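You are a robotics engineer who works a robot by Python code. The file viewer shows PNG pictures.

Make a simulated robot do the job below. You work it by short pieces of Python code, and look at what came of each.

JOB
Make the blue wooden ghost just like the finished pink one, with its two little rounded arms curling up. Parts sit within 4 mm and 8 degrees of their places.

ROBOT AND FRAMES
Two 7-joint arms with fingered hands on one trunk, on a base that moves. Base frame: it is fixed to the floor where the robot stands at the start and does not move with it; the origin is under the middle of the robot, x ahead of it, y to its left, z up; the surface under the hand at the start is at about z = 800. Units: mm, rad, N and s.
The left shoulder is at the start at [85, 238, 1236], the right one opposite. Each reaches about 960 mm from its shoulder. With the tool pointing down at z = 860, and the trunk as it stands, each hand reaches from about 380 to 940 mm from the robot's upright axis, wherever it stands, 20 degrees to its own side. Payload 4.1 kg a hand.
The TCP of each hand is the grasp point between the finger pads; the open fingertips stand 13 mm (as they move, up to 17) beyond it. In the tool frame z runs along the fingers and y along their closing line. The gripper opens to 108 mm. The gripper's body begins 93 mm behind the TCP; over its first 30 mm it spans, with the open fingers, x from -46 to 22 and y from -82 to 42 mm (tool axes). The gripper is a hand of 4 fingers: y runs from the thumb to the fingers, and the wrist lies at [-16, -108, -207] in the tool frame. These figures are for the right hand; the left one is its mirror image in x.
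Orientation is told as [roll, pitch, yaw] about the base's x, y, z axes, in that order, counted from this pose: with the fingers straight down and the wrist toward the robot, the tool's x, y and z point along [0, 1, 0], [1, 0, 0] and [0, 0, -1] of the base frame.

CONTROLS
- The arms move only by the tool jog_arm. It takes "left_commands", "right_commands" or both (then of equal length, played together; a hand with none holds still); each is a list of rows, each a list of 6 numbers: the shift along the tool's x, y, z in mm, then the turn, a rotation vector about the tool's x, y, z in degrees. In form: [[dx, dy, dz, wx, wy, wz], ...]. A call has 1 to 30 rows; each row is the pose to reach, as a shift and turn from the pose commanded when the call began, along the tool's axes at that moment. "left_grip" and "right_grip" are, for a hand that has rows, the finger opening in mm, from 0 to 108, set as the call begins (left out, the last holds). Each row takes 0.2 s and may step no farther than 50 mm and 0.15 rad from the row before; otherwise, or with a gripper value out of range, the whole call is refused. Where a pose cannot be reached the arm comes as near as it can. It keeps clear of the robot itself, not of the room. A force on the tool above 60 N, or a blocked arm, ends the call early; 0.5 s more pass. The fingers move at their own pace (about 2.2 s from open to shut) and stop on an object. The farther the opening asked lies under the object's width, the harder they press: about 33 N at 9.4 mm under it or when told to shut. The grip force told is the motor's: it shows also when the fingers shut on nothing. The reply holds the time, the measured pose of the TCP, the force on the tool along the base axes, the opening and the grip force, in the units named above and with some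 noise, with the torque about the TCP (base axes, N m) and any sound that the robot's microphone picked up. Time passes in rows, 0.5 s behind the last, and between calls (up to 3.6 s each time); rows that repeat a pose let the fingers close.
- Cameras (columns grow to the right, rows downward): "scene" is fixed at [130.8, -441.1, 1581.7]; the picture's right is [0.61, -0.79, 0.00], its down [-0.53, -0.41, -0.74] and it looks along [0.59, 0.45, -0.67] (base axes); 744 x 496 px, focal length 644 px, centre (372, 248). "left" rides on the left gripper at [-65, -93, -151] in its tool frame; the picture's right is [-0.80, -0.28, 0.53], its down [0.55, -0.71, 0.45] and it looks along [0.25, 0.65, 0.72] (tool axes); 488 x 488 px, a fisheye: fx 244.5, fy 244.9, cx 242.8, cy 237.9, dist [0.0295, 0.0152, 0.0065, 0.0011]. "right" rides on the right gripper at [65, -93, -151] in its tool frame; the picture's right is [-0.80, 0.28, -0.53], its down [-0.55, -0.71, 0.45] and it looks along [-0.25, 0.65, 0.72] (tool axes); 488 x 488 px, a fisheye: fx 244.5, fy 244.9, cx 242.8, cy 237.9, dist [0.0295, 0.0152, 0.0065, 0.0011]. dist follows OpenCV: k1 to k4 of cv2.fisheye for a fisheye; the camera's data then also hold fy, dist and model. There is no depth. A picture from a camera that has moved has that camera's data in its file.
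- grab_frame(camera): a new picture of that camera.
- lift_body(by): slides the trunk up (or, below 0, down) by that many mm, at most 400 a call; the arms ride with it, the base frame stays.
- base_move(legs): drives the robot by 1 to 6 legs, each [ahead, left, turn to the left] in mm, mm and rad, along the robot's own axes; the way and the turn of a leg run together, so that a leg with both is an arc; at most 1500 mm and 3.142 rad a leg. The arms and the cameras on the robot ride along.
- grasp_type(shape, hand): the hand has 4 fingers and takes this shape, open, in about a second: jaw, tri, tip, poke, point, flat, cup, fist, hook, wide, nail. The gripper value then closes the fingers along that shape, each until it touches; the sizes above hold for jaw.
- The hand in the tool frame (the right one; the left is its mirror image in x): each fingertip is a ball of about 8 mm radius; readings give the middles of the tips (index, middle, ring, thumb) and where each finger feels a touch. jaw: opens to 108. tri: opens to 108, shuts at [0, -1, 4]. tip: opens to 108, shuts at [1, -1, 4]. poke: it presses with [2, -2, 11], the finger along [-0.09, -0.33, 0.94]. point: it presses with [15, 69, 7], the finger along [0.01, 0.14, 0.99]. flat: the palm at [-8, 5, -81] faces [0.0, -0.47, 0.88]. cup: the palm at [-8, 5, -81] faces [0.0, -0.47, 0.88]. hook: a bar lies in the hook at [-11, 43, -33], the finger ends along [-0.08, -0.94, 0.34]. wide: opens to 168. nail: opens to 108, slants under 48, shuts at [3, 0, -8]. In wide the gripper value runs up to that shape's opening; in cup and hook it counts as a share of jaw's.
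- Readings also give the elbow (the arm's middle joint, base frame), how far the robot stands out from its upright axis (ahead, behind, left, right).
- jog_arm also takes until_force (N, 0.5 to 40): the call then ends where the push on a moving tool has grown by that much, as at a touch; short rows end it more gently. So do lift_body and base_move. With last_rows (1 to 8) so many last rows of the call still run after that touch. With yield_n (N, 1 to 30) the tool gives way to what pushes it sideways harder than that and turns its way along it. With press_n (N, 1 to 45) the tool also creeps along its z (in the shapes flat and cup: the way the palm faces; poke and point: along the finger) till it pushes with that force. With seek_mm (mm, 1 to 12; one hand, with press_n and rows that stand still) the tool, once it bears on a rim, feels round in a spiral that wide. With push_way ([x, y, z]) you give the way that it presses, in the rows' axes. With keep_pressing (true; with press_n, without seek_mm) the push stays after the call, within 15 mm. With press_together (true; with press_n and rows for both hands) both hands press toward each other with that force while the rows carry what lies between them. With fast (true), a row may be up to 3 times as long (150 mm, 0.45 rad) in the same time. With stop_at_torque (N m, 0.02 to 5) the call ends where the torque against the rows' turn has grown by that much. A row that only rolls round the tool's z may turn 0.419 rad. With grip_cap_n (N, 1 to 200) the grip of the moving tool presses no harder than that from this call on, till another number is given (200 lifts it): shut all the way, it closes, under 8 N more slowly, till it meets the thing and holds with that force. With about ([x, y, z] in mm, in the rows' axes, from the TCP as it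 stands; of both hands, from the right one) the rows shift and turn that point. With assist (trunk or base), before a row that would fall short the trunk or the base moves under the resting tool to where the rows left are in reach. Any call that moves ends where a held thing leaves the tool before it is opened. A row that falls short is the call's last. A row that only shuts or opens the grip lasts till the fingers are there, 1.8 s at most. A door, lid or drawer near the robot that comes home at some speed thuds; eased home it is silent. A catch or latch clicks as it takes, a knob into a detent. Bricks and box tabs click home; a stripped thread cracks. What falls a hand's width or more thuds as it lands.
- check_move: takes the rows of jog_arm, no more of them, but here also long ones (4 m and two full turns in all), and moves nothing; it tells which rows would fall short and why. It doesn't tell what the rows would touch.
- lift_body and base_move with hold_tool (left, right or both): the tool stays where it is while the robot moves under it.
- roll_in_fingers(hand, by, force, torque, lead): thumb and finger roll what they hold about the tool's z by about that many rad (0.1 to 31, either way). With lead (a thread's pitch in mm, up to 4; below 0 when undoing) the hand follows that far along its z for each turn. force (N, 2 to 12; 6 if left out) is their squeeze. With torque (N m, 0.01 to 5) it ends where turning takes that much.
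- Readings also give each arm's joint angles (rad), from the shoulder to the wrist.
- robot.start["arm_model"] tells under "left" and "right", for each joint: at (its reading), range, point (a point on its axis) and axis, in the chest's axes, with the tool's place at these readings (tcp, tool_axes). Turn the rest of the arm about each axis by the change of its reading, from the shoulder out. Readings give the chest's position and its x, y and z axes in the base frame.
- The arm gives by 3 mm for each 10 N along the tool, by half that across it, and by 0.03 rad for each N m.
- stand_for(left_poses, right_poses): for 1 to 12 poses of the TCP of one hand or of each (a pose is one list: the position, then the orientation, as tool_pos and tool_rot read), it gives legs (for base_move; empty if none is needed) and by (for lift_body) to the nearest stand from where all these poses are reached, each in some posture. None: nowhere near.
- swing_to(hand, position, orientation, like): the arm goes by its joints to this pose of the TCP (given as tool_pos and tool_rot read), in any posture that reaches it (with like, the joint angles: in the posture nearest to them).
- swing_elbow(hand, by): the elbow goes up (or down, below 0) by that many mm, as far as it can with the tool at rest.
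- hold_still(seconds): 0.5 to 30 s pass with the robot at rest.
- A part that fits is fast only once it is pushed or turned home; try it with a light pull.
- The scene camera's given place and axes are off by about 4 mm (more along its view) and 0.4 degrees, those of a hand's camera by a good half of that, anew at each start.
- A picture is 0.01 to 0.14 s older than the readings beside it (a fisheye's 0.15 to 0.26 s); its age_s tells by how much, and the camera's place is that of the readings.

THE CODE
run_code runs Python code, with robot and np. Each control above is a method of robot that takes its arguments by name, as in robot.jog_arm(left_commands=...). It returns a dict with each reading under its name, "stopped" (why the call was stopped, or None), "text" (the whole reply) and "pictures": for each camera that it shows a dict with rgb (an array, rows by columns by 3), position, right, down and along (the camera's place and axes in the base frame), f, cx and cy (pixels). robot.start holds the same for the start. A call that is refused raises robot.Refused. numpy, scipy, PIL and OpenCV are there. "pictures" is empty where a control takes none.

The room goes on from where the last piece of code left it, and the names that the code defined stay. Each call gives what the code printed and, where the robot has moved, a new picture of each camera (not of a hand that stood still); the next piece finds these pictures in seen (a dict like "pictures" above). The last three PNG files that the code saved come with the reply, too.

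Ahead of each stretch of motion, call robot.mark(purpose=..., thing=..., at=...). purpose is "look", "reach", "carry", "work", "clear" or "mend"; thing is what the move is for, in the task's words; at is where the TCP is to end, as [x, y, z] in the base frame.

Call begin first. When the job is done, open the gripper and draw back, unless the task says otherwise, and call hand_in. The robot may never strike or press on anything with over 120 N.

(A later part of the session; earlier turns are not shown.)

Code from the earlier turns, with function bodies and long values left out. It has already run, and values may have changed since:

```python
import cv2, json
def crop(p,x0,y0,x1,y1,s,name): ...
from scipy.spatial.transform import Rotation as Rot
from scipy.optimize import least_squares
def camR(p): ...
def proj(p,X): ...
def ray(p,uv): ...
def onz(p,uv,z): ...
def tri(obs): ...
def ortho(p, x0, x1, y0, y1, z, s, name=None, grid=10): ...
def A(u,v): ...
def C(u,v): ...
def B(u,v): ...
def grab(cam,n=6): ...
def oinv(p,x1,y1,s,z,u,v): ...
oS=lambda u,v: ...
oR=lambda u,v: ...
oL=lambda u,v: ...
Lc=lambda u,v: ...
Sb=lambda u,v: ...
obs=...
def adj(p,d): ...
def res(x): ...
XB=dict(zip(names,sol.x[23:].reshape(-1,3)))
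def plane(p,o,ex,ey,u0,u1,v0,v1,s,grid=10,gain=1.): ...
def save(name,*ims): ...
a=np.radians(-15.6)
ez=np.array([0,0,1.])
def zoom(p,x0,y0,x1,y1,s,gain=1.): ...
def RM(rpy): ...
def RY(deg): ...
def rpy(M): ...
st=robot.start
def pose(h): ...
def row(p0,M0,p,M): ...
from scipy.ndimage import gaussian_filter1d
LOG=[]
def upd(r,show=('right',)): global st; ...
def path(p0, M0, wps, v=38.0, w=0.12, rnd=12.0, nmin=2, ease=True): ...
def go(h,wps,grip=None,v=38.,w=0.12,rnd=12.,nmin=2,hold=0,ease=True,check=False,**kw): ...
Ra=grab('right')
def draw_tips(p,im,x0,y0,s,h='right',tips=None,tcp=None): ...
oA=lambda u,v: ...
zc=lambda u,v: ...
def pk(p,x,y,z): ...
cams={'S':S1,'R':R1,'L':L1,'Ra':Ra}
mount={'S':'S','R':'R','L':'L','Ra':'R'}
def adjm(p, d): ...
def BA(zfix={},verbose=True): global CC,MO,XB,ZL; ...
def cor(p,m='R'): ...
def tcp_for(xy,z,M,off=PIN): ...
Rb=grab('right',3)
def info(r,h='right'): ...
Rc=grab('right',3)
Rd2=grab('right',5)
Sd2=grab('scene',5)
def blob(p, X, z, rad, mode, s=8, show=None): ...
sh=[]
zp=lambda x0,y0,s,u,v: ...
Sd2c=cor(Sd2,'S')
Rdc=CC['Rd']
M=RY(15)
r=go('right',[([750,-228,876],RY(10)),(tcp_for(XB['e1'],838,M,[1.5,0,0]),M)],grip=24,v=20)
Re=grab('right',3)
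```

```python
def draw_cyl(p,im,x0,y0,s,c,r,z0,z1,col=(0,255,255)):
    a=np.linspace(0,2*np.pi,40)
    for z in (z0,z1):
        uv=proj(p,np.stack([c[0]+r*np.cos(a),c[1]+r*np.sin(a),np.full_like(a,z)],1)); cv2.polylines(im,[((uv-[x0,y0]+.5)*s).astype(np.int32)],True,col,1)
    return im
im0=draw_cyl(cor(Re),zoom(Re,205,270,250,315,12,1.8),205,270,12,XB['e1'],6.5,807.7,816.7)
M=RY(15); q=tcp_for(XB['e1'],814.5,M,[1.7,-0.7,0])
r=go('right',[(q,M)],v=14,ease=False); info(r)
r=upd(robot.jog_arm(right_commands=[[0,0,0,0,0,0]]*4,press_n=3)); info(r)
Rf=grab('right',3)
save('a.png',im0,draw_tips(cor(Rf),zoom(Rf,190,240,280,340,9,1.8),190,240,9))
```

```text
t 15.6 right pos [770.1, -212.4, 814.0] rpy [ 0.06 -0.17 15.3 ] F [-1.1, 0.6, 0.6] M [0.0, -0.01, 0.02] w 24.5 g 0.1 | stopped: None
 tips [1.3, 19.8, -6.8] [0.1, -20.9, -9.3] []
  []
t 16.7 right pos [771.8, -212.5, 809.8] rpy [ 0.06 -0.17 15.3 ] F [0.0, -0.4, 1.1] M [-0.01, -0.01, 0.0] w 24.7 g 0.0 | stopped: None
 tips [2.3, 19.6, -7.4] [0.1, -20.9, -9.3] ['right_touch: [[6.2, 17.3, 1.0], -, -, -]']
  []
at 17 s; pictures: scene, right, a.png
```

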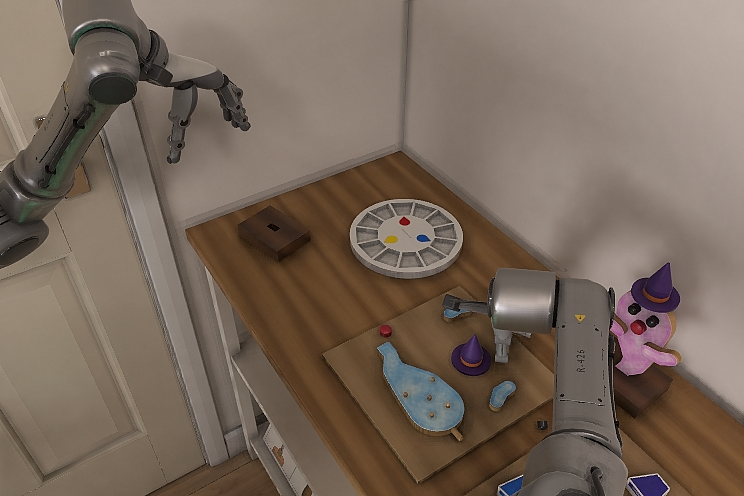

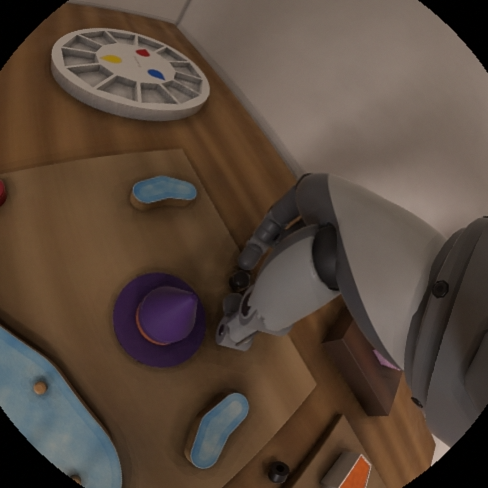

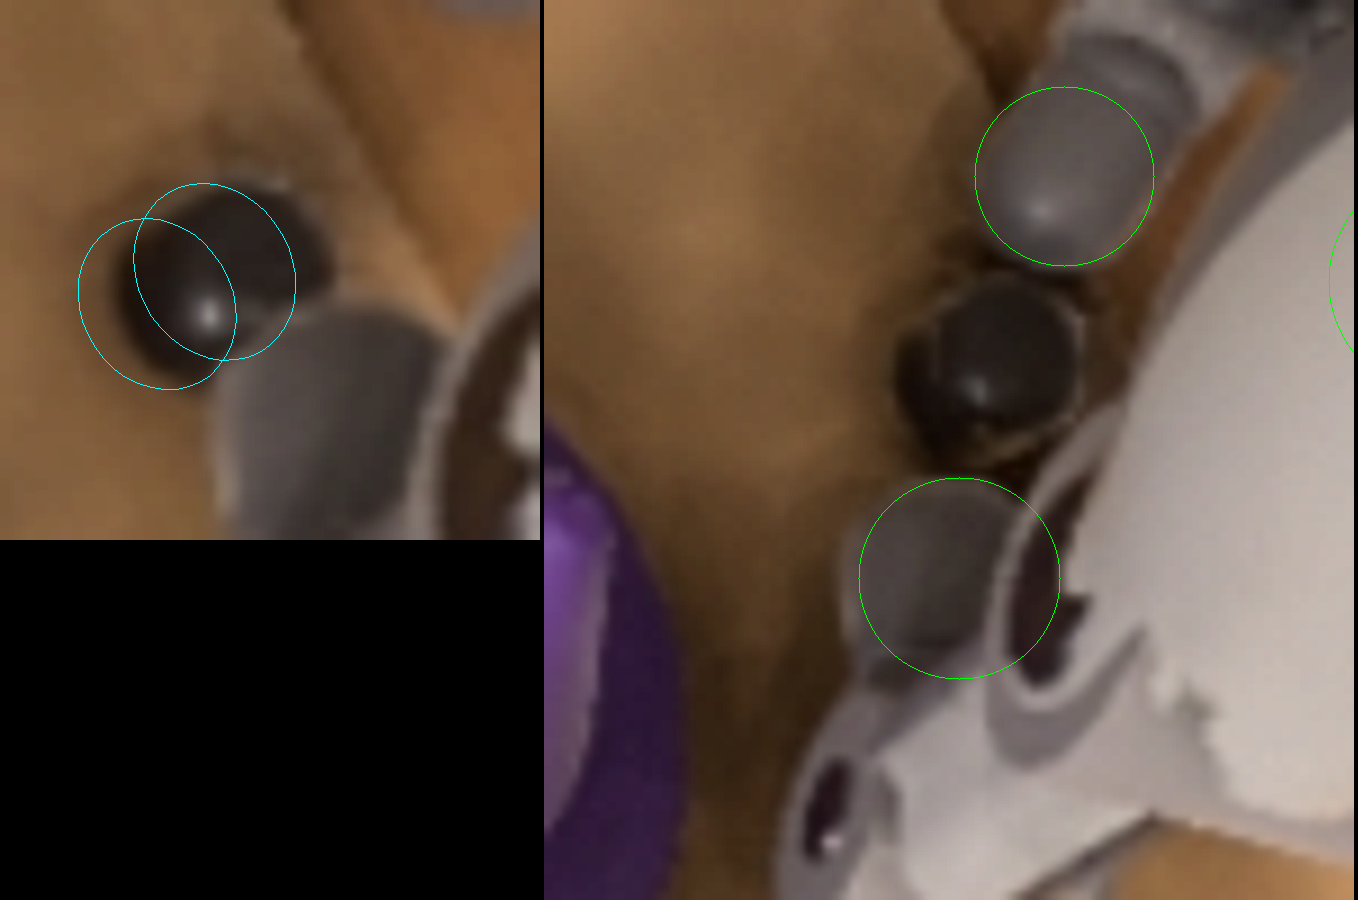

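```python
def rel(r,h='right'):
    p=r['pictures'][h]; p0=np.array(r[h+'_tool_pos']); M0=RM(r[h+'_tool_rot'])
    return M0.T@(p['position']-p0), camR(p)@M0
rs=[rel(r) for r in LOG if r['pictures'].get('right')]
print(np.array([a for a,b in rs]))
CT={'right':(np.mean([a for a,b in rs],0),Rot.from_matrix([b for a,b in rs]).mean().as_matrix())}
a,b=rel(robot.start,'left'); CT['left']=(a,b)
def tcp_of(p,h='right'):
    M=camR(p).T@CT[h][1]; return p['position']-M@CT[h][0],M
for nm,p in (('Ra',Ra),('Rb',Rb),('Rc',Rc),('Rd',Rd2),('Re',Re),('Rf',Rf)):
    a,M=tcp_of(p); print(nm,a,np.degrees(rpy(M)),p['age_s'])
for r in LOG: print(r['t'],r['right_tool_pos'],np.degrees(r['right_tool_rot']))
```

```text
[]
numpy/_core/fromnumeric.py:3860: RuntimeWarning: Mean of empty slice.
  return _methods._mean(a, axis=axis, dtype=dtype,
numpy/_core/_methods.py:144: RuntimeWarning: invalid value encountered in scalar divide
  ret = ret.dtype.type(ret / rcount)
Traceback (most recent call last):
  File "code19", line 7, in <module>
    CT={'right':(np.mean([a for a,b in rs],0),Rot.from_matrix([b for a,b in rs]).mean().as_matrix())}
                                              ~~~~~~~~~~~~~~~^^^^^^^^^^^^^^^^^^^
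ValueError: Expected `matrix` to have shape (3, 3) or (N, 3, 3), got (0,)
at 17 s; pictures: none, as the robot has not moved
```

```python
CT={h:rel(robot.start,h) for h in ('left','right')}; print(CT)
def tcp_of(p,h='right'):
    M=camR(p).T@CT[h][1]; return p['position']-M@CT[h][0],M
for nm,p in (('Ra',Ra),('Rb',Rb),('Rc',Rc),('Rd',Rd2),('Re',Re),('Rf',Rf),('seen',seen['right'])):
    a,M=tcp_of(p); print(nm,a,np.degrees(rpy(M)),p['age_s'])
for r in LOG: print(r['t'],r['right_tool_pos'],np.degrees(r['right_tool_rot']))
```

```text
{'left': (array([ -62.21,  -93.81, -150.91]), array([[-0.8 , -0.28,  0.53],
       [ 0.55, -0.71,  0.45],
       [ 0.25,  0.65,  0.72]])), 'right': (array([  65.3 ,  -95.15, -151.67]), array([[-0.8 ,  0.28, -0.53],
       [-0.55, -0.71,  0.45],
       [-0.25,  0.65,  0.72]]))}
Ra [ 751.58 -280.53  876.52] [  0.02  -0.25 -19.78] 0.184
Rb [ 753.25 -283.89  824.48] [ -0.01   0.04 -20.08] 0.187
Rc [ 752.98 -284.39  821.14] [ -0.06  -0.02 -20.  ] 0.201
Rd [ 667.24 -239.88  876.12] [-0.08 -0.06 -1.43] 0.186
Re [ 772.78 -210.56  839.9 ] [-0.1   0.33 15.2 ] 0.197
Rf [ 773.61 -212.76  809.07] [ 0.17 -0.08 15.16] 0.204
seen [ 773.61 -212.76  809.07] [ 0.17 -0.08 15.16] 0.204
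0.9 [616.2, -327.9, 1107.3] [0.11 0.06 0.  ]
4.2 [752.3, -279.3, 877.5] [ -0.06  -0.23 -19.82]
5.6 [752.1, -283.5, 826.2] [ -0.06   0.   -20.05]
7.2 [752.5, -283.3, 820.6] [ -0.06   0.11 -20.05]
9.1 [752.5, -283.2, 821.0] [ -0.06   0.   -20.05]
11.0 [667.7, -240.9, 875.9] [-0.11  0.   -1.43]
12.3 [666.9, -241.0, 875.7] [-0.17 -0.11 -1.38]
14.7 [771.5, -209.9, 838.8] [-0.06  0.4  15.18]
15.6 [770.1, -212.4, 814.0] [ 0.06 -0.17 15.3 ]
16.7 [771.8, -212.5, 809.8] [ 0.06 -0.17 15.3 ]
at 17 s; pictures: none, as the robot has not moved
```

```python
def marks(p,names,s=10,h=12,gain=1.7):
    out=[]
    for n in names:
        X=XB[n] if isinstance(n,str) else n
        uv=proj(p,X); x0,y0=int(uv[0])-h,int(uv[1])-h
        if x0<0 or y0<0 or x0+2*h>p['rgb'].shape[1] or y0+2*h>p['rgb'].shape[0]: continue
        im=zoom(p,x0,y0,x0+2*h,y0+2*h,s,gain); c=((uv-[x0,y0]+.5)*s).astype(int); cv2.drawMarker(im,tuple(c.tolist()),(0,255,0),0,20,1); out.append(im)
    return out
nm=['cFL','cFR','dA','dN','dE1','hattip']
save('a.png',*marks(cor(Re),nm)); save('b.png',*marks(cor(Rf),nm))
pairs=[(robot.start['pictures']['right'],robot.start),(Ra,LOG[1]),(Rb,LOG[2]),(Rc,LOG[4]),(Rd2,LOG[5]),(Re,LOG[7]),(Rf,LOG[9])]
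for p,r in pairs: print(RM(r['right_tool_rot']).T@(p['position']-np.array(r['right_tool_pos'])), r['chest position'], r['left_tool_pos'])
```

```text
[  65.3   -95.15 -151.67] [4.0, -1.3, 1230.1] [631.1, 236.6, 1073.9]
[  63.63  -95.52 -150.75] [5.4, 0.1, 1230.0] [631.1, 238.1, 1074.6]
[  65.25  -93.81 -150.07] [5.5, 0.2, 1229.9] [631.2, 238.2, 1074.6]
[  64.28  -94.42 -151.76] [5.2, 0.3, 1229.9] [631.0, 238.3, 1074.6]
[  66.22  -95.79 -151.83] [5.6, -0.0, 1229.9] [632.4, 239.4, 1073.7]
[  64.42  -94.31 -152.61] [5.4, 0.3, 1229.9] [630.5, 238.2, 1073.5]
[  64.51  -93.08 -151.22] [5.2, 0.3, 1229.9] [630.3, 238.2, 1073.6]
at 17 s; pictures: a.png, b.png
```

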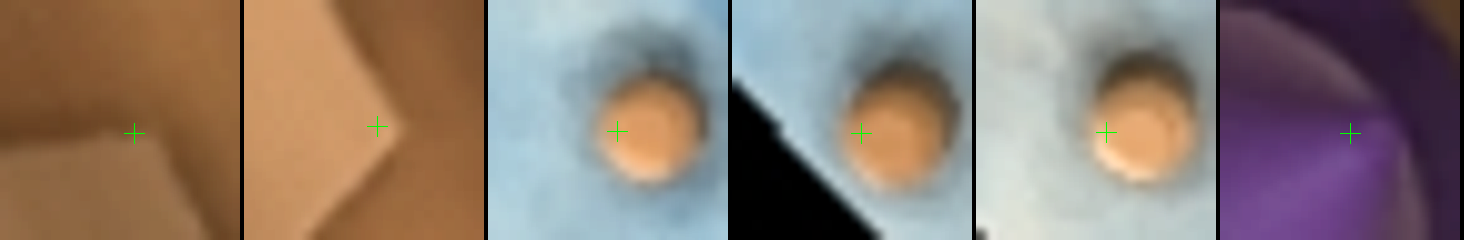

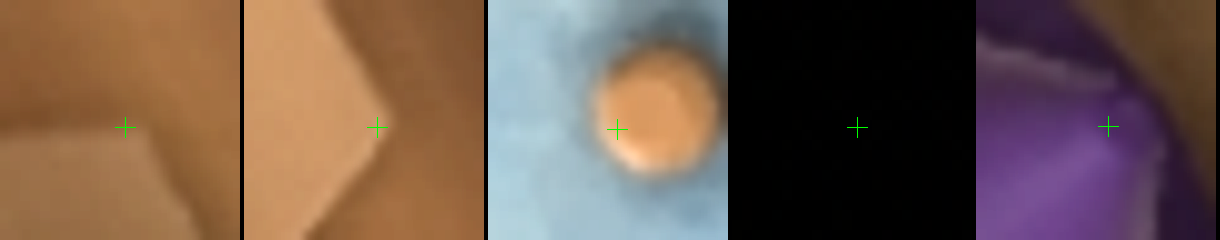

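```python
CT['right']=(np.array([65.,-93.5,-151.]),CT['right'][1]); CT['left']=(np.array([-65.,-93.5,-151.]),CT['left'][1])
def toolcam(p,h='right'):
    # the picture with its camera in the tool frame
    q=dict(p); q['position']=CT[h][0].copy(); q['right'],q['down'],q['along']=CT[h][1]; return cor(q,h[0].upper())
def circ(p,im,x0,y0,s,X,rad,col=(0,255,0)):
    X=np.asarray(X,float); uv=proj(p,X); rr=rad/np.linalg.norm(X-p['position'])*p['f']; cv2.circle(im,tuple(((uv-[x0,y0]+.5)*s).astype(int).tolist()),int(rr*s),col,1); return im
T=toolcam(Rf); e=onz(T,zp(190,240,9,988-544,367),1.0-6.2); print(e)
im=zoom(Rf,210,245,270,325,12,2.0); draw_cyl(T,im,210,245,12,e,6.5,1,-8)
circ(T,im,210,245,12,st['right_fingertips'][0],7.5); circ(T,im,210,245,12,st['right_fingertips'][3],8.5)
save('a.png',im)
```

```text
[ 2.56 -0.18 -5.2 ]
at 17 s; pictures: a.png
```

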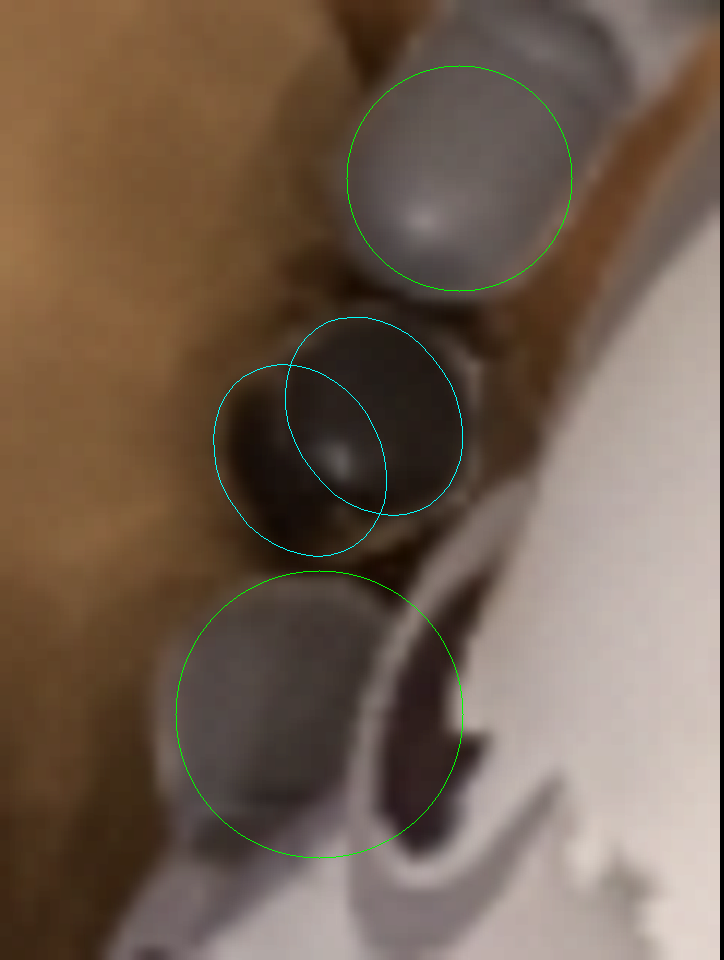

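```python
r=upd(robot.jog_arm(right_commands=[[0,0,0,0,0,0]]*8,right_grip=0,grip_cap_n=5,press_n=3)); info(r)
Rg=grab('right',2); Rg=grab('right',3); T=toolcam(Rg)
im=zoom(Rg,210,245,270,325,12,2.0); circ(T,im,210,245,12,st['right_fingertips'][0],7.5); circ(T,im,210,245,12,st['right_fingertips'][3],8.5)
save('a.png',im,zoom(grab('scene',2),480,320,540,380,12,1.6))
```

```text
t 20.2 right pos [772.7, -212.8, 808.2] rpy [ 0.06 -0.29 15.3 ] F [0.7, -0.7, 2.9] M [0.02, 0.02, -0.04] w 10.4 g 4.9 | stopped: None
 tips [2.4, 11.8, -8.1] [1.1, -13.8, -8.7] ['right_touch: [[4.1, 7.5, -3.4], -, -, [2.0, -6.6, -8.6]]']
  []
at 20 s; pictures: scene, right, a.png
```

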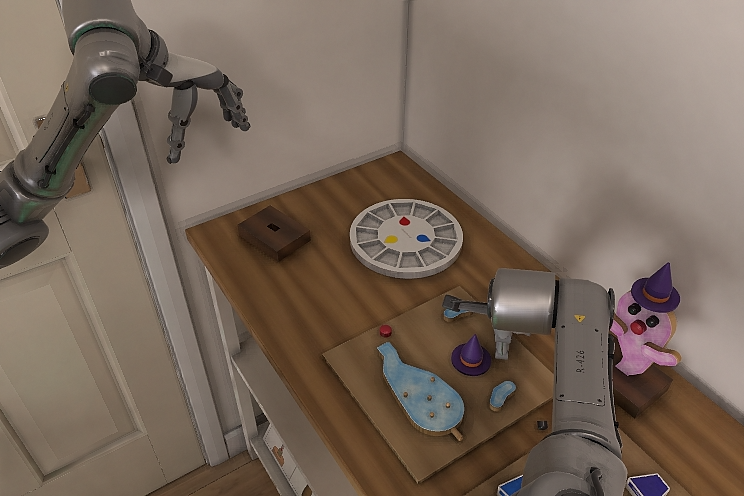

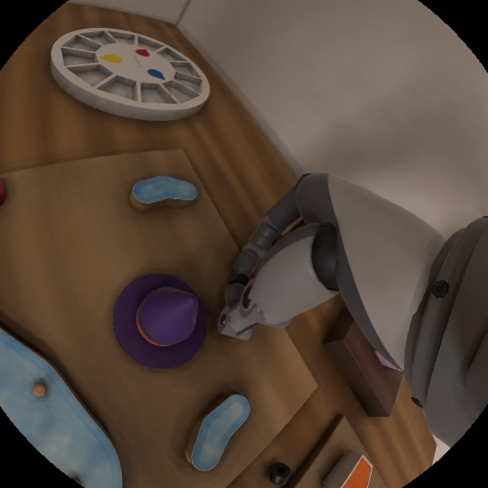

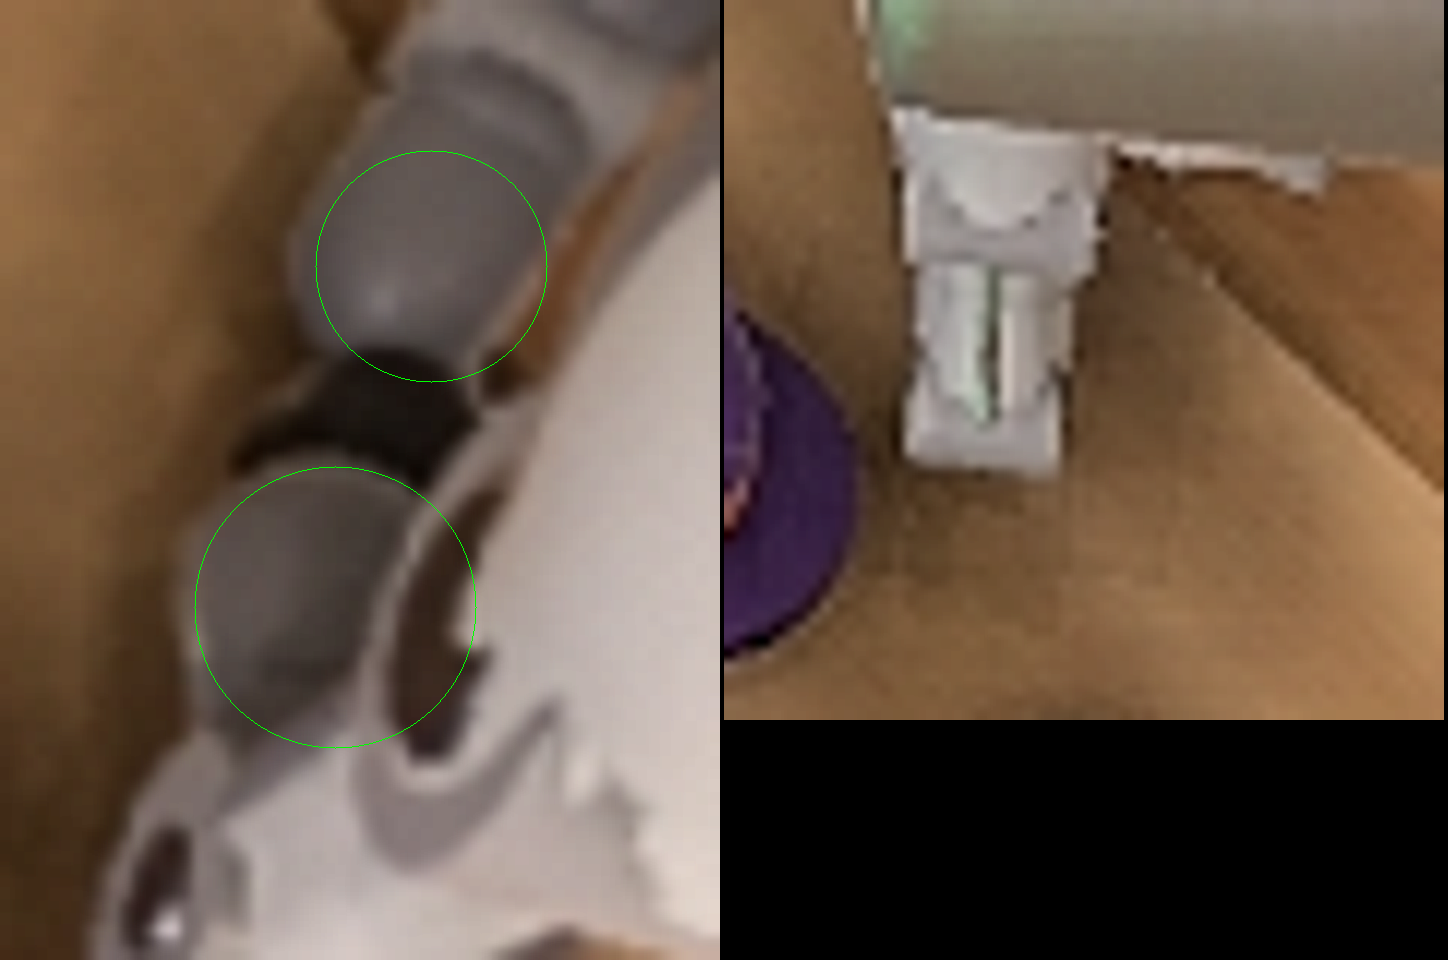

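```python
robot.mark(purpose='carry',thing='second black eye',at=[583,-197,820])
r=upd(robot.jog_arm(right_commands=[[0,0,-z,0,0,0] for z in (3,8,14)])); info(r)
Rh=grab('right',2); Rh=grab('right',3); T=toolcam(Rh)
im=zoom(Rh,210,245,270,325,12,2.0); circ(T,im,210,245,12,st['right_fingertips'][0],7.5); circ(T,im,210,245,12,st['right_fingertips'][3],8.5)
save('a.png',im,zoom(grab('scene',2),480,320,540,380,12,1.6))
```

```text
t 21.3 right pos [770.9, -213.5, 821.2] rpy [ 0.06 -0.17 15.3 ] F [0.1, 0.1, -0.2] M [0.0, -0.01, 0.01] w 9.7 g 5.0 | stopped: None
 tips [2.4, 11.8, -8.1] [1.1, -13.8, -8.7] ['right_touch: [[1.6, 7.5, -8.4], -, -, [0.6, -5.7, -7.8]]']
  []
at 21 s; pictures: scene, right, a.png
```

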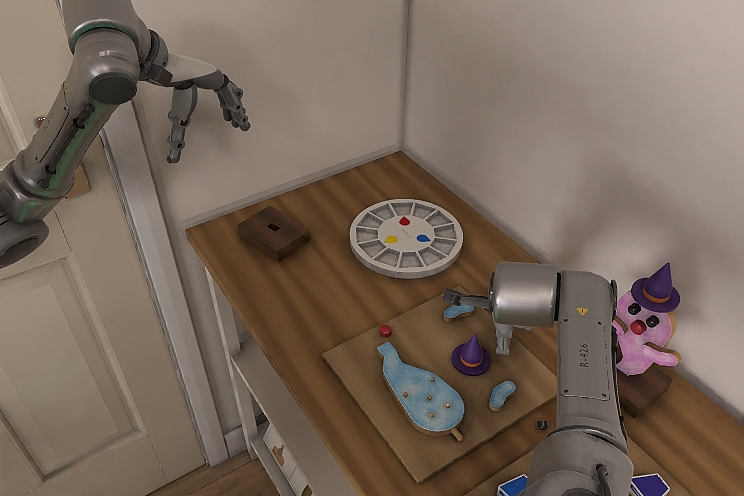

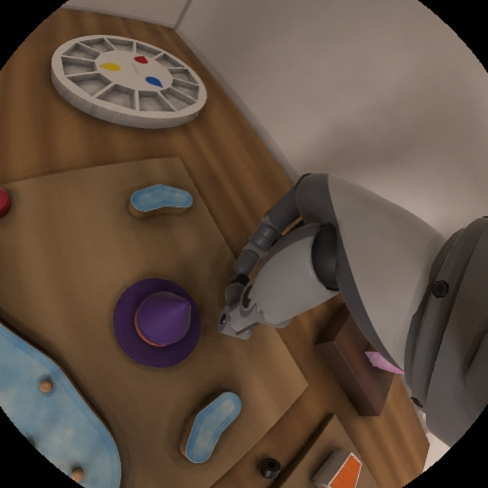

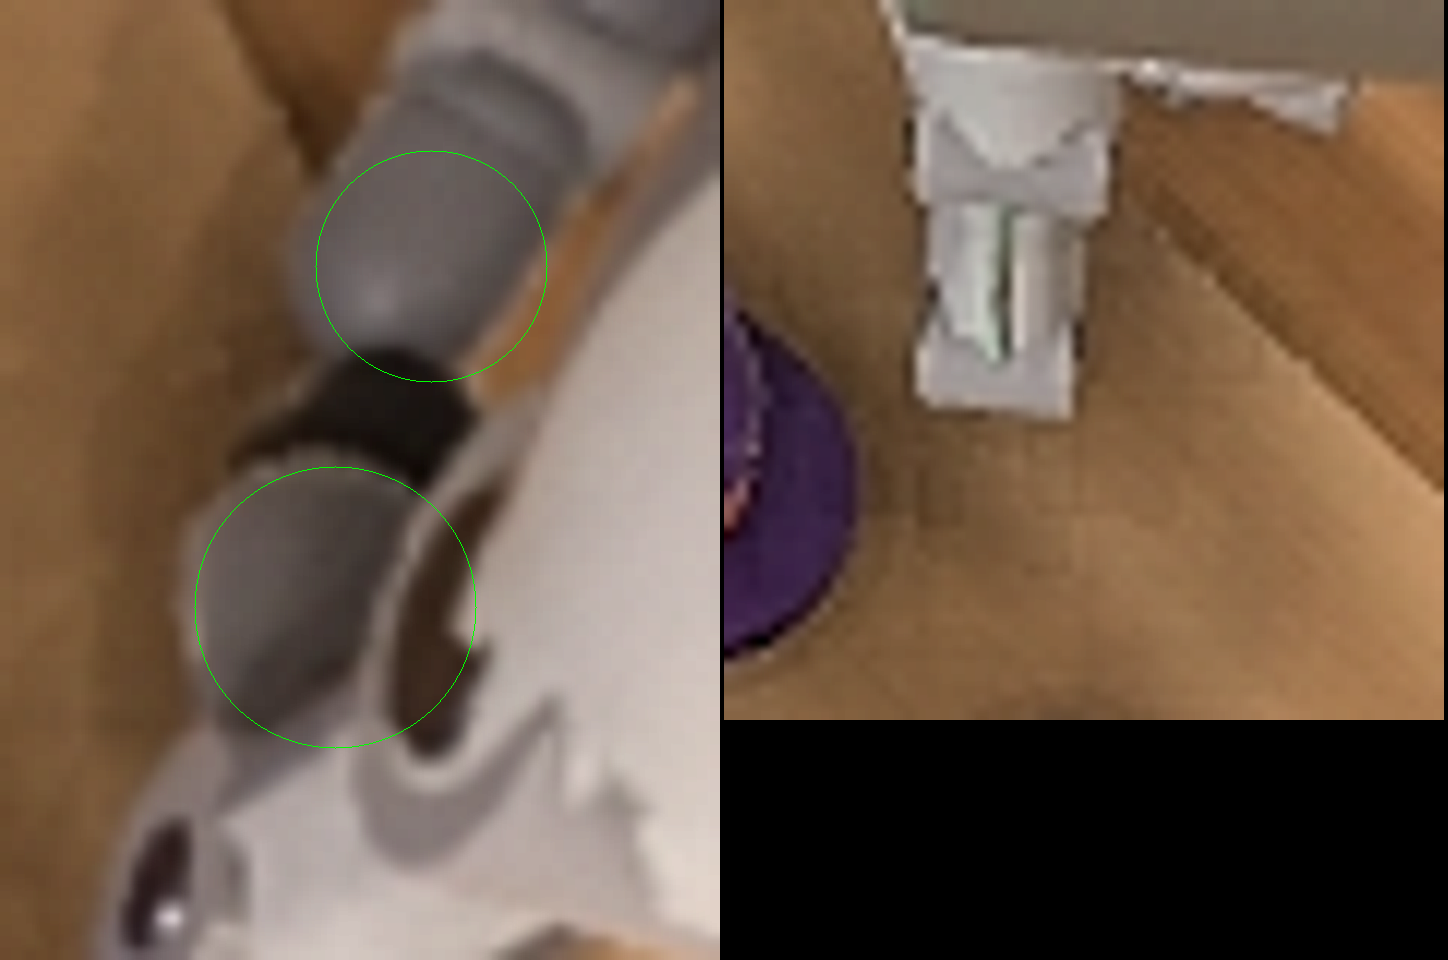

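```python
p0,M0=pose('right'); M=RY(10); HOLE=np.array([1.8,0.2,0])
r=go('right',[(p0+[-10,-8,25],M0),([712,-243,858],RY(12)),([620,-213,856],M),(tcp_for(XB['dE2'],842,M,HOLE),M)],v=26); info(r)
Ri=grab('right',2); Ri=grab('right',4)
save('a.png',*marks(cor(Ri),['dA','dB','dN','dE1','dE2','t1','t2','cNR'],s=8))
T=toolcam(Ri); im=zoom(Ri,210,245,270,325,12,2.0); save('b.png',im)
```

```text
t 24.0 right pos [582.3, -198.5, 840.8] rpy [-0.17  0.    9.68] F [-1.5, 0.1, 0.8] M [-0.04, 0.03, 0.02] w 8.8 g 4.7 | stopped: None
 tips [2.4, 11.8, -8.1] [1.1, -13.8, -8.7] ['right_touch: [[1.9, 6.6, -7.6], -, -, [1.6, -7.0, -7.1]]']
  []
at 24 s; pictures: scene, right, a.png, b.png
```

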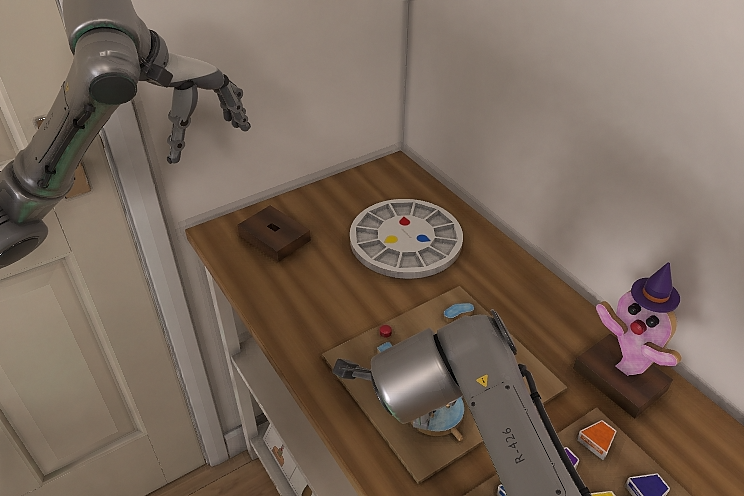

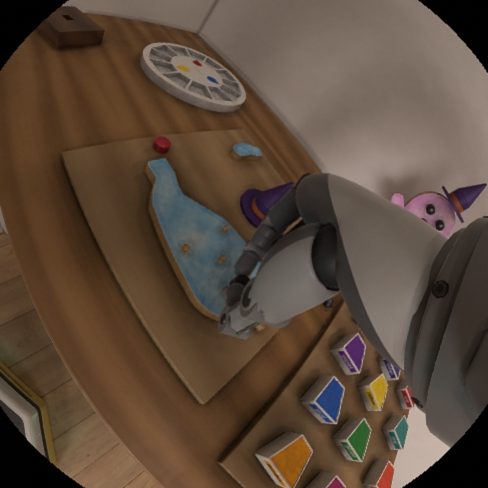

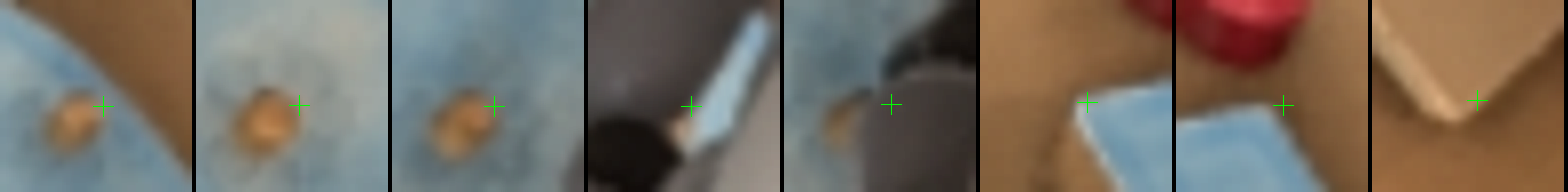

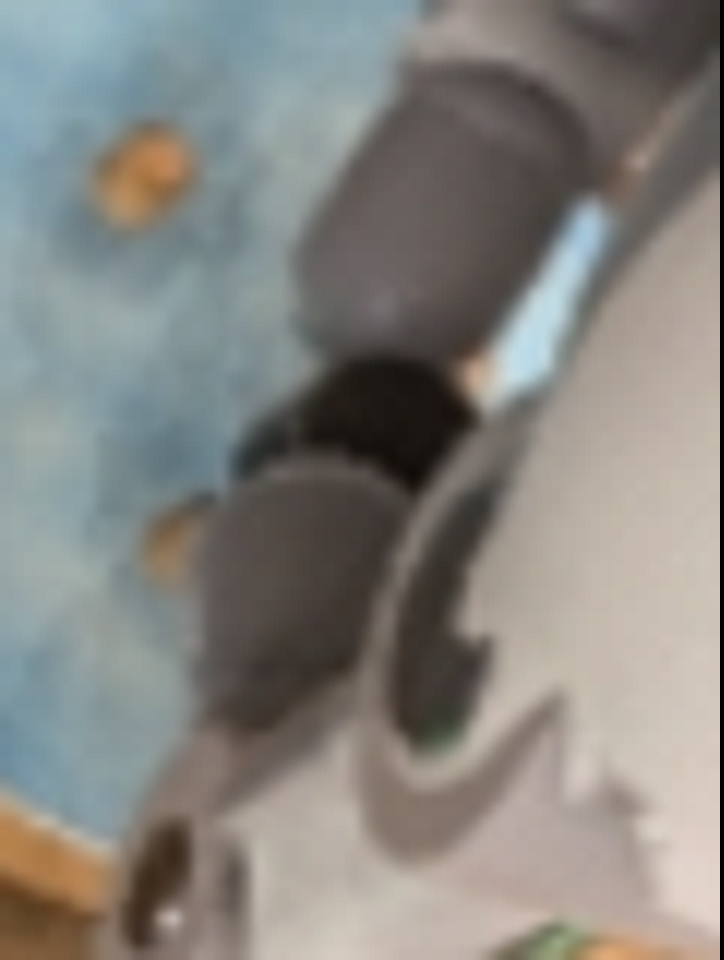

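```python
from scipy.ndimage import map_coordinates
ZG=819.7
def samp(p,uv):
    return np.stack([map_coordinates(p['rgb'][...,k].astype(float),[uv[...,1],uv[...,0]],order=1,mode='nearest') for k in range(3)],-1)
def outline(p,seed,z,rad,s=5,n=160):
    im=plane(p,[seed[0],seed[1],z],[0,-1,0],[1,0,0],-rad,rad,-rad,rad,s,grid=0).astype(float)
    f=cv2.GaussianBlur(im[...,2]-im[...,0],(0,0),2); m=(f>-12).astype(np.uint8)&(im[...,1]>55)
    m=cv2.morphologyEx(m.astype(np.uint8),cv2.MORPH_OPEN,np.ones((9,9)))
    cn=[c for c in cv2.findContours(m,cv2.RETR_EXTERNAL,cv2.CHAIN_APPROX_NONE)[0] if cv2.pointPolygonTest(c,(rad*s,rad*s),False)>0][0][:,0].astype(float)+.5
    cn=gaussian_filter1d(cn,4,axis=0,mode='wrap'); W=np.stack([seed[0]+rad-cn[:,1]/s,seed[1]+rad-cn[:,0]/s],1)
    if np.sum(W[:,0]*np.roll(W[:,1],-1)-W[:,1]*np.roll(W[:,0],-1))<0: W=W[::-1]
    d=np.r_[0,np.cumsum(np.linalg.norm(np.diff(W,axis=0),axis=1))]; t=np.linspace(0,d[-1],n,endpoint=False)
    return np.stack([np.interp(t,d,W[:,0]),np.interp(t,d,W[:,1]),np.full(n,z)],1)
def normals(O):
    t=np.roll(O,-1,0)-np.roll(O,1,0); t/=np.linalg.norm(t,axis=1)[:,None]; return t
def edges(p,O,N,w=4.,minstep=22):
    # image points of the blue-to-wood edge near the projected outline
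    uv=proj(p,O); n=proj(p,O+N*.5)-uv; t=proj(p,O+normals(O)*.5)-uv; t/=np.linalg.norm(t,axis=1)[:,None]; n=n-(n*t).sum(1)[:,None]*t; n/=np.linalg.norm(n,axis=1)[:,None]
    k=np.arange(-w-2.5,w+2.51,.25); c=samp(p,uv[:,None]+k[None,:,None]*n[:,None]); f=c[...,2]-c[...,0]
    g=-gaussian_filter1d(f,3.,axis=1,order=1); g[:,:10]=0; g[:,-10:]=0; j=np.argmax(g,1); i=np.arange(len(O)); j=np.clip(j,10,len(k)-11)
    a,b,cc=g[i,j-1],g[i,j],g[i,j+1]; off=np.clip((a-cc)/(2*(a-2*b+cc)-1e-9),-.5,.5)
    ok=(f[i,j-9]>3)&(f[i,j+9]<-8)&(f[i,j-9]-f[i,j+9]>minstep)&(c[i,j+9,2]<0.72*c[i,j+9,0])&(uv>3).all(1)&(uv[:,0]<p['rgb'].shape[1]-4)&(uv[:,1]<p['rgb'].shape[0]-4)&(j>10)&(j<len(k)-11)
    return uv+(k[j]+off*.25)[:,None]*n,n,ok
def refine(p,O):
    for it in range(2):
        N=np.cross(normals(O),ez); e,n,ok=edges(p,O,N,2.5); O2=O.copy(); O2[ok]=[onz(p,u,O[0,2]) for u in e[ok]]
        d=((O2-O)*N).sum(1); d=gaussian_filter1d(d,.7,mode='wrap'); O=O+N*d[:,None]
    return O
OB=refine(CC['Rd'],outline(CC['Rd'],[605,-150],ZG,100)); NB=np.cross(normals(OB),ez)
def locate(p,h='right',extra=[],sp=1.5,sr=0.003,O=None,show=True):
    # camera pose against the body outline (+ extra (X,uv) pairs); returns the corrected picture
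    O=OB if O is None else O; N=np.cross(normals(O),ez); q0=cor(p,h[0].upper()); d=np.zeros(6)
    for w in (6,3,2):
        q=adj(q0,d); e,n,ok=edges(q,O,N,w)
        def res(x):
            qq=adj(q0,x); r=((proj(qq,O[ok])-e[ok])*n[ok]).sum(1)/.6
            return np.r_[r,x[:3]/sp,x[3:]/sr,np.ravel([(proj(qq,X)-uv)/.3 for X,uv in extra])]
        sol=least_squares(res,d,loss='soft_l1',x_scale=[1,1,1,.005,.005,.005]); d=sol.x
    q=adj(q0,d)
    if show: print('locate: n',ok.sum(),'rms px',round(np.std(res(d)[:ok.sum()])*.6,2),'shift',d[:3],'deg',np.degrees(d[3:]))
    return q
def true_tcp(q,h='right'):
    T=toolcam(q,h); M=camR(q).T@camR(T); return q['position']-M@T['position'],M
def overlay(p,O,x0,y0,x1,y1,s,gain=1.6,dow=True):
    im=zoom(p,x0,y0,x1,y1,s,gain); cv2.polylines(im,[((proj(p,O)-[x0,y0]+.5)*s).astype(np.int32)],True,(0,255,0),1)
    if dow:
        for n in ['dA','dB','dN','dE1','dE2']: draw_cyl(p,im,x0,y0,s,XB[n],2.8,ZG,827,(255,0,0))
    return im
q=locate(Ri); pt,Mt=true_tcp(q); print(pt,np.degrees(rpy(Mt)),'dowel in tool',Mt.T@(XB['dE2']-pt))
save('a.png',overlay(q,OB,135,150,275,330,7))
```

```text
locate: n 116 rms px 0.13 shift [ 1.69 -0.49 -0.06] deg [-0.05 -0.03 -0.05]
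[ 582.64 -197.68  841.79] [-0.09 -0.09  9.54] dowel in tool [ 0.41  0.42 14.81]
at 24 s; pictures: a.png
```

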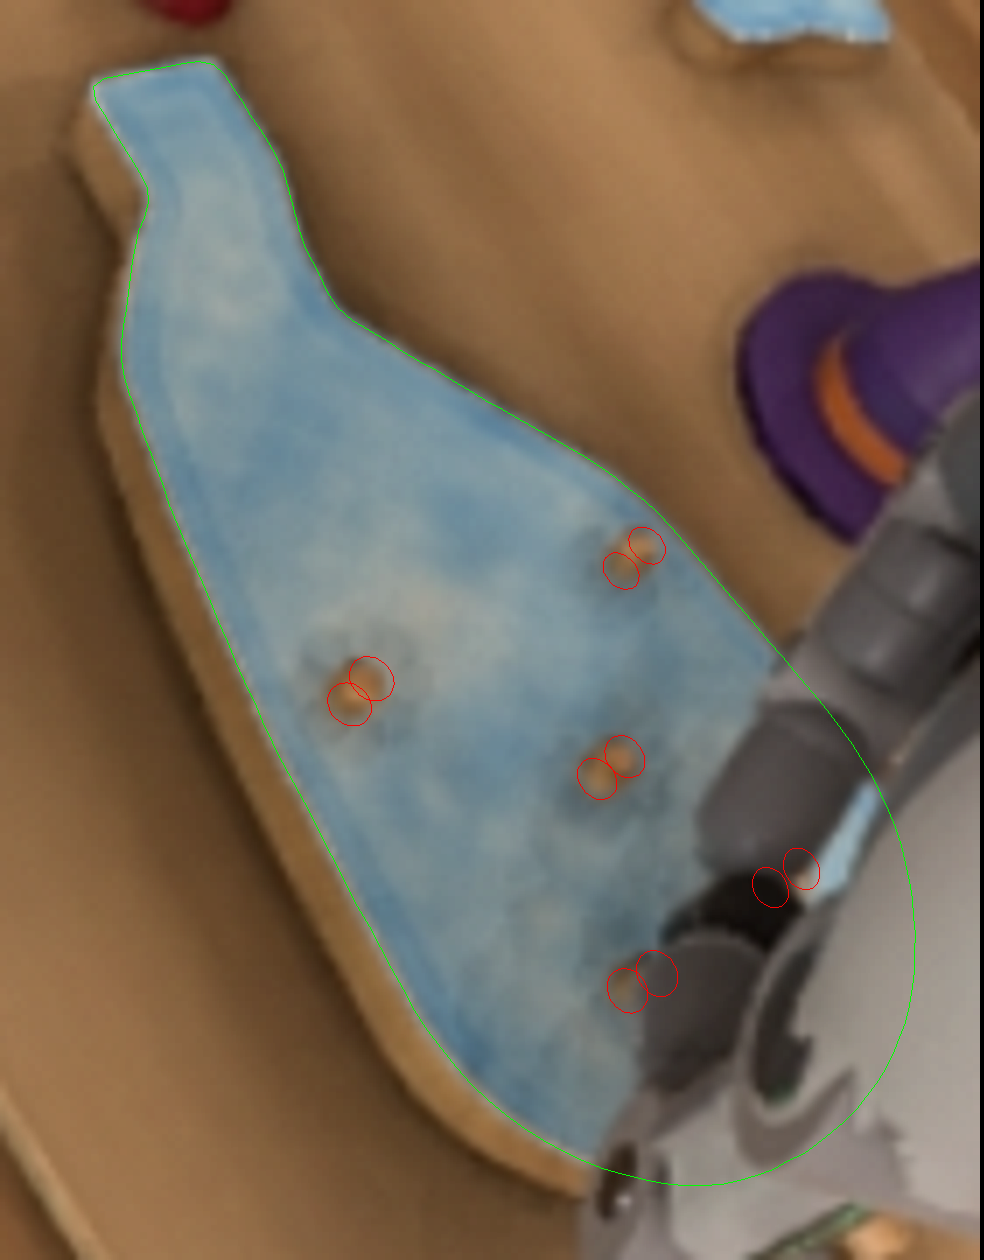

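```python
T=toolcam(Ri); im=zoom(Ri,210,245,270,325,12,2.0); draw_cyl(T,im,210,245,12,[1.8,0.2],6.5,.8,-8.2)
rows=[[-1.3,0.2,z,0,0,0] for z in (5,10,12.5,14,15.5,17,18.5,20,21.5,23)]
r=upd(robot.jog_arm(right_commands=rows,until_force=2.5)); info(r)
Rj=grab('right',2); Rj=grab('right',3); q=locate(Rj); pt,Mt=true_tcp(q); print(pt,np.degrees(rpy(Mt)),'dowel in tool',Mt.T@(XB['dE2']-pt))
im2=zoom(Rj,210,245,270,325,12,2.0); draw_cyl(T,im2,210,245,12,[1.8,0.2],6.5,.8,-8.2)
save('a.png',im,im2)
```

```text
t 26.7 right pos [584.2, -197.9, 821.1] rpy [-0.06  0.    9.68] F [0.2, -0.4, 1.0] M [-0.01, -0.01, -0.01] w 9.3 g 3.1 | stopped: stopped in row 10 (right hand): the force on the tool changed by as much as was asked; the commanded pose now lies on the row's line, as far along as the tool got
 tips [2.4, 11.8, -8.1] [1.1, -13.8, -8.7] ['right_touch: [[2.1, 6.9, -5.5], -, -, [1.1, -7.0, -8.1]]']
  ["stopped in row 10 (right hand): the force on the tool changed by as much as was asked; the commanded pose now lies on the row's line, as far along as the tool got"]
locate: n 110 rms px 0.12 shift [ 2.21  0.58 -0.06] deg [-0.08  0.04  0.23]
[ 584.4  -196.77  820.72] [-0.05 -0.08 10.01] dowel in tool [-0.21 -1.43 -6.26]
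at 27 s; pictures: scene, right, a.png
```

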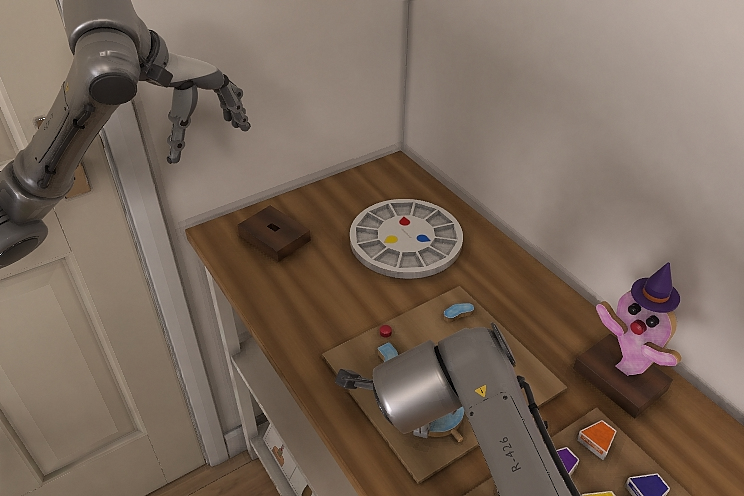

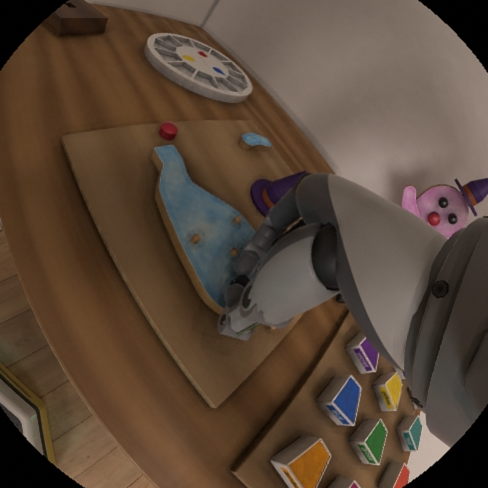

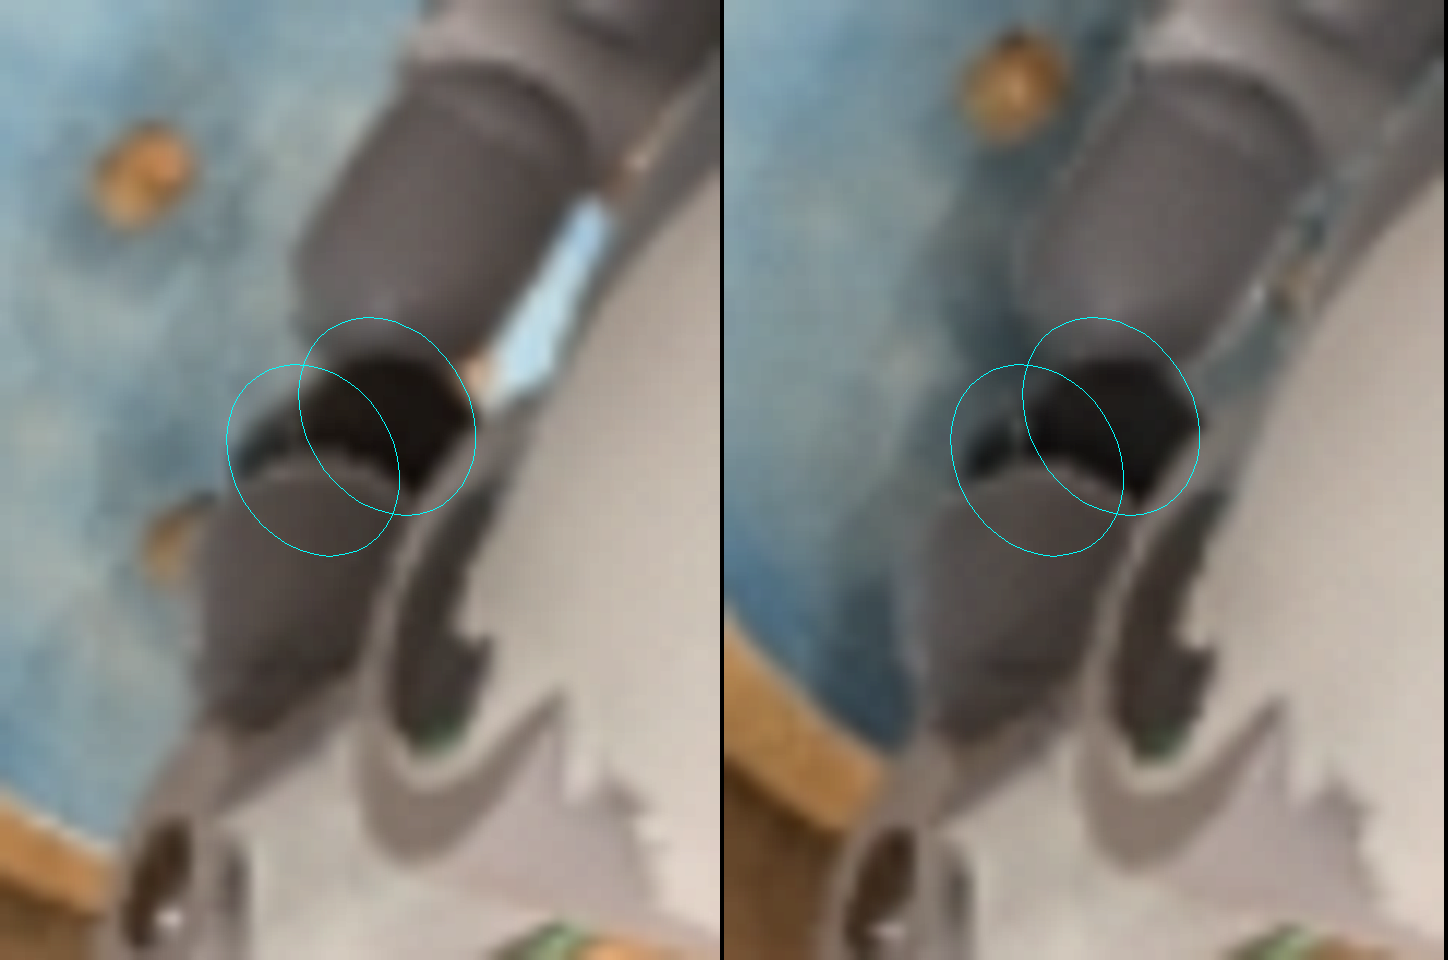

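```python
robot.mark(purpose='work',thing='second black eye',at=[584,-197,831])
r=upd(robot.jog_arm(right_commands=[[0,0,z,0,0,0] for z in (-0.5,-0.5,-1,-7,-14)],right_grip=20)); info(r)
Rk=grab('right',2); Rk=grab('right',3); q=locate(Rk); pt,Mt=true_tcp(q); print(pt,np.degrees(rpy(Mt)),'dowel in tool',Mt.T@(XB['dE2']-pt))
im=overlay(q,OB,195,245,275,335,12,1.8); draw_cyl(q,im,195,245,12,XB['dE2'],6.5,ZG,ZG+9)
save('a.png',im)
```

```text
t 29.0 right pos [583.4, -198.5, 835.8] rpy [-0.06  0.    9.68] F [0.0, 0.0, 0.0] M [0.03, 0.03, 0.02] w 18.1 g 0.0 | stopped: None
 tips [2.4, 18.9, -7.4] [-0.2, -18.6, -7.7] []
  []
locate: n 116 rms px 0.13 shift [ 0.57  0.97 -1.46] deg [-0.06  0.13  0.38]
[ 584.17 -195.87  835.13] [-0.16 -0.07  9.99] dowel in tool [-1.1  -1.39  8.15]
at 29 s; pictures: scene, right, a.png
```

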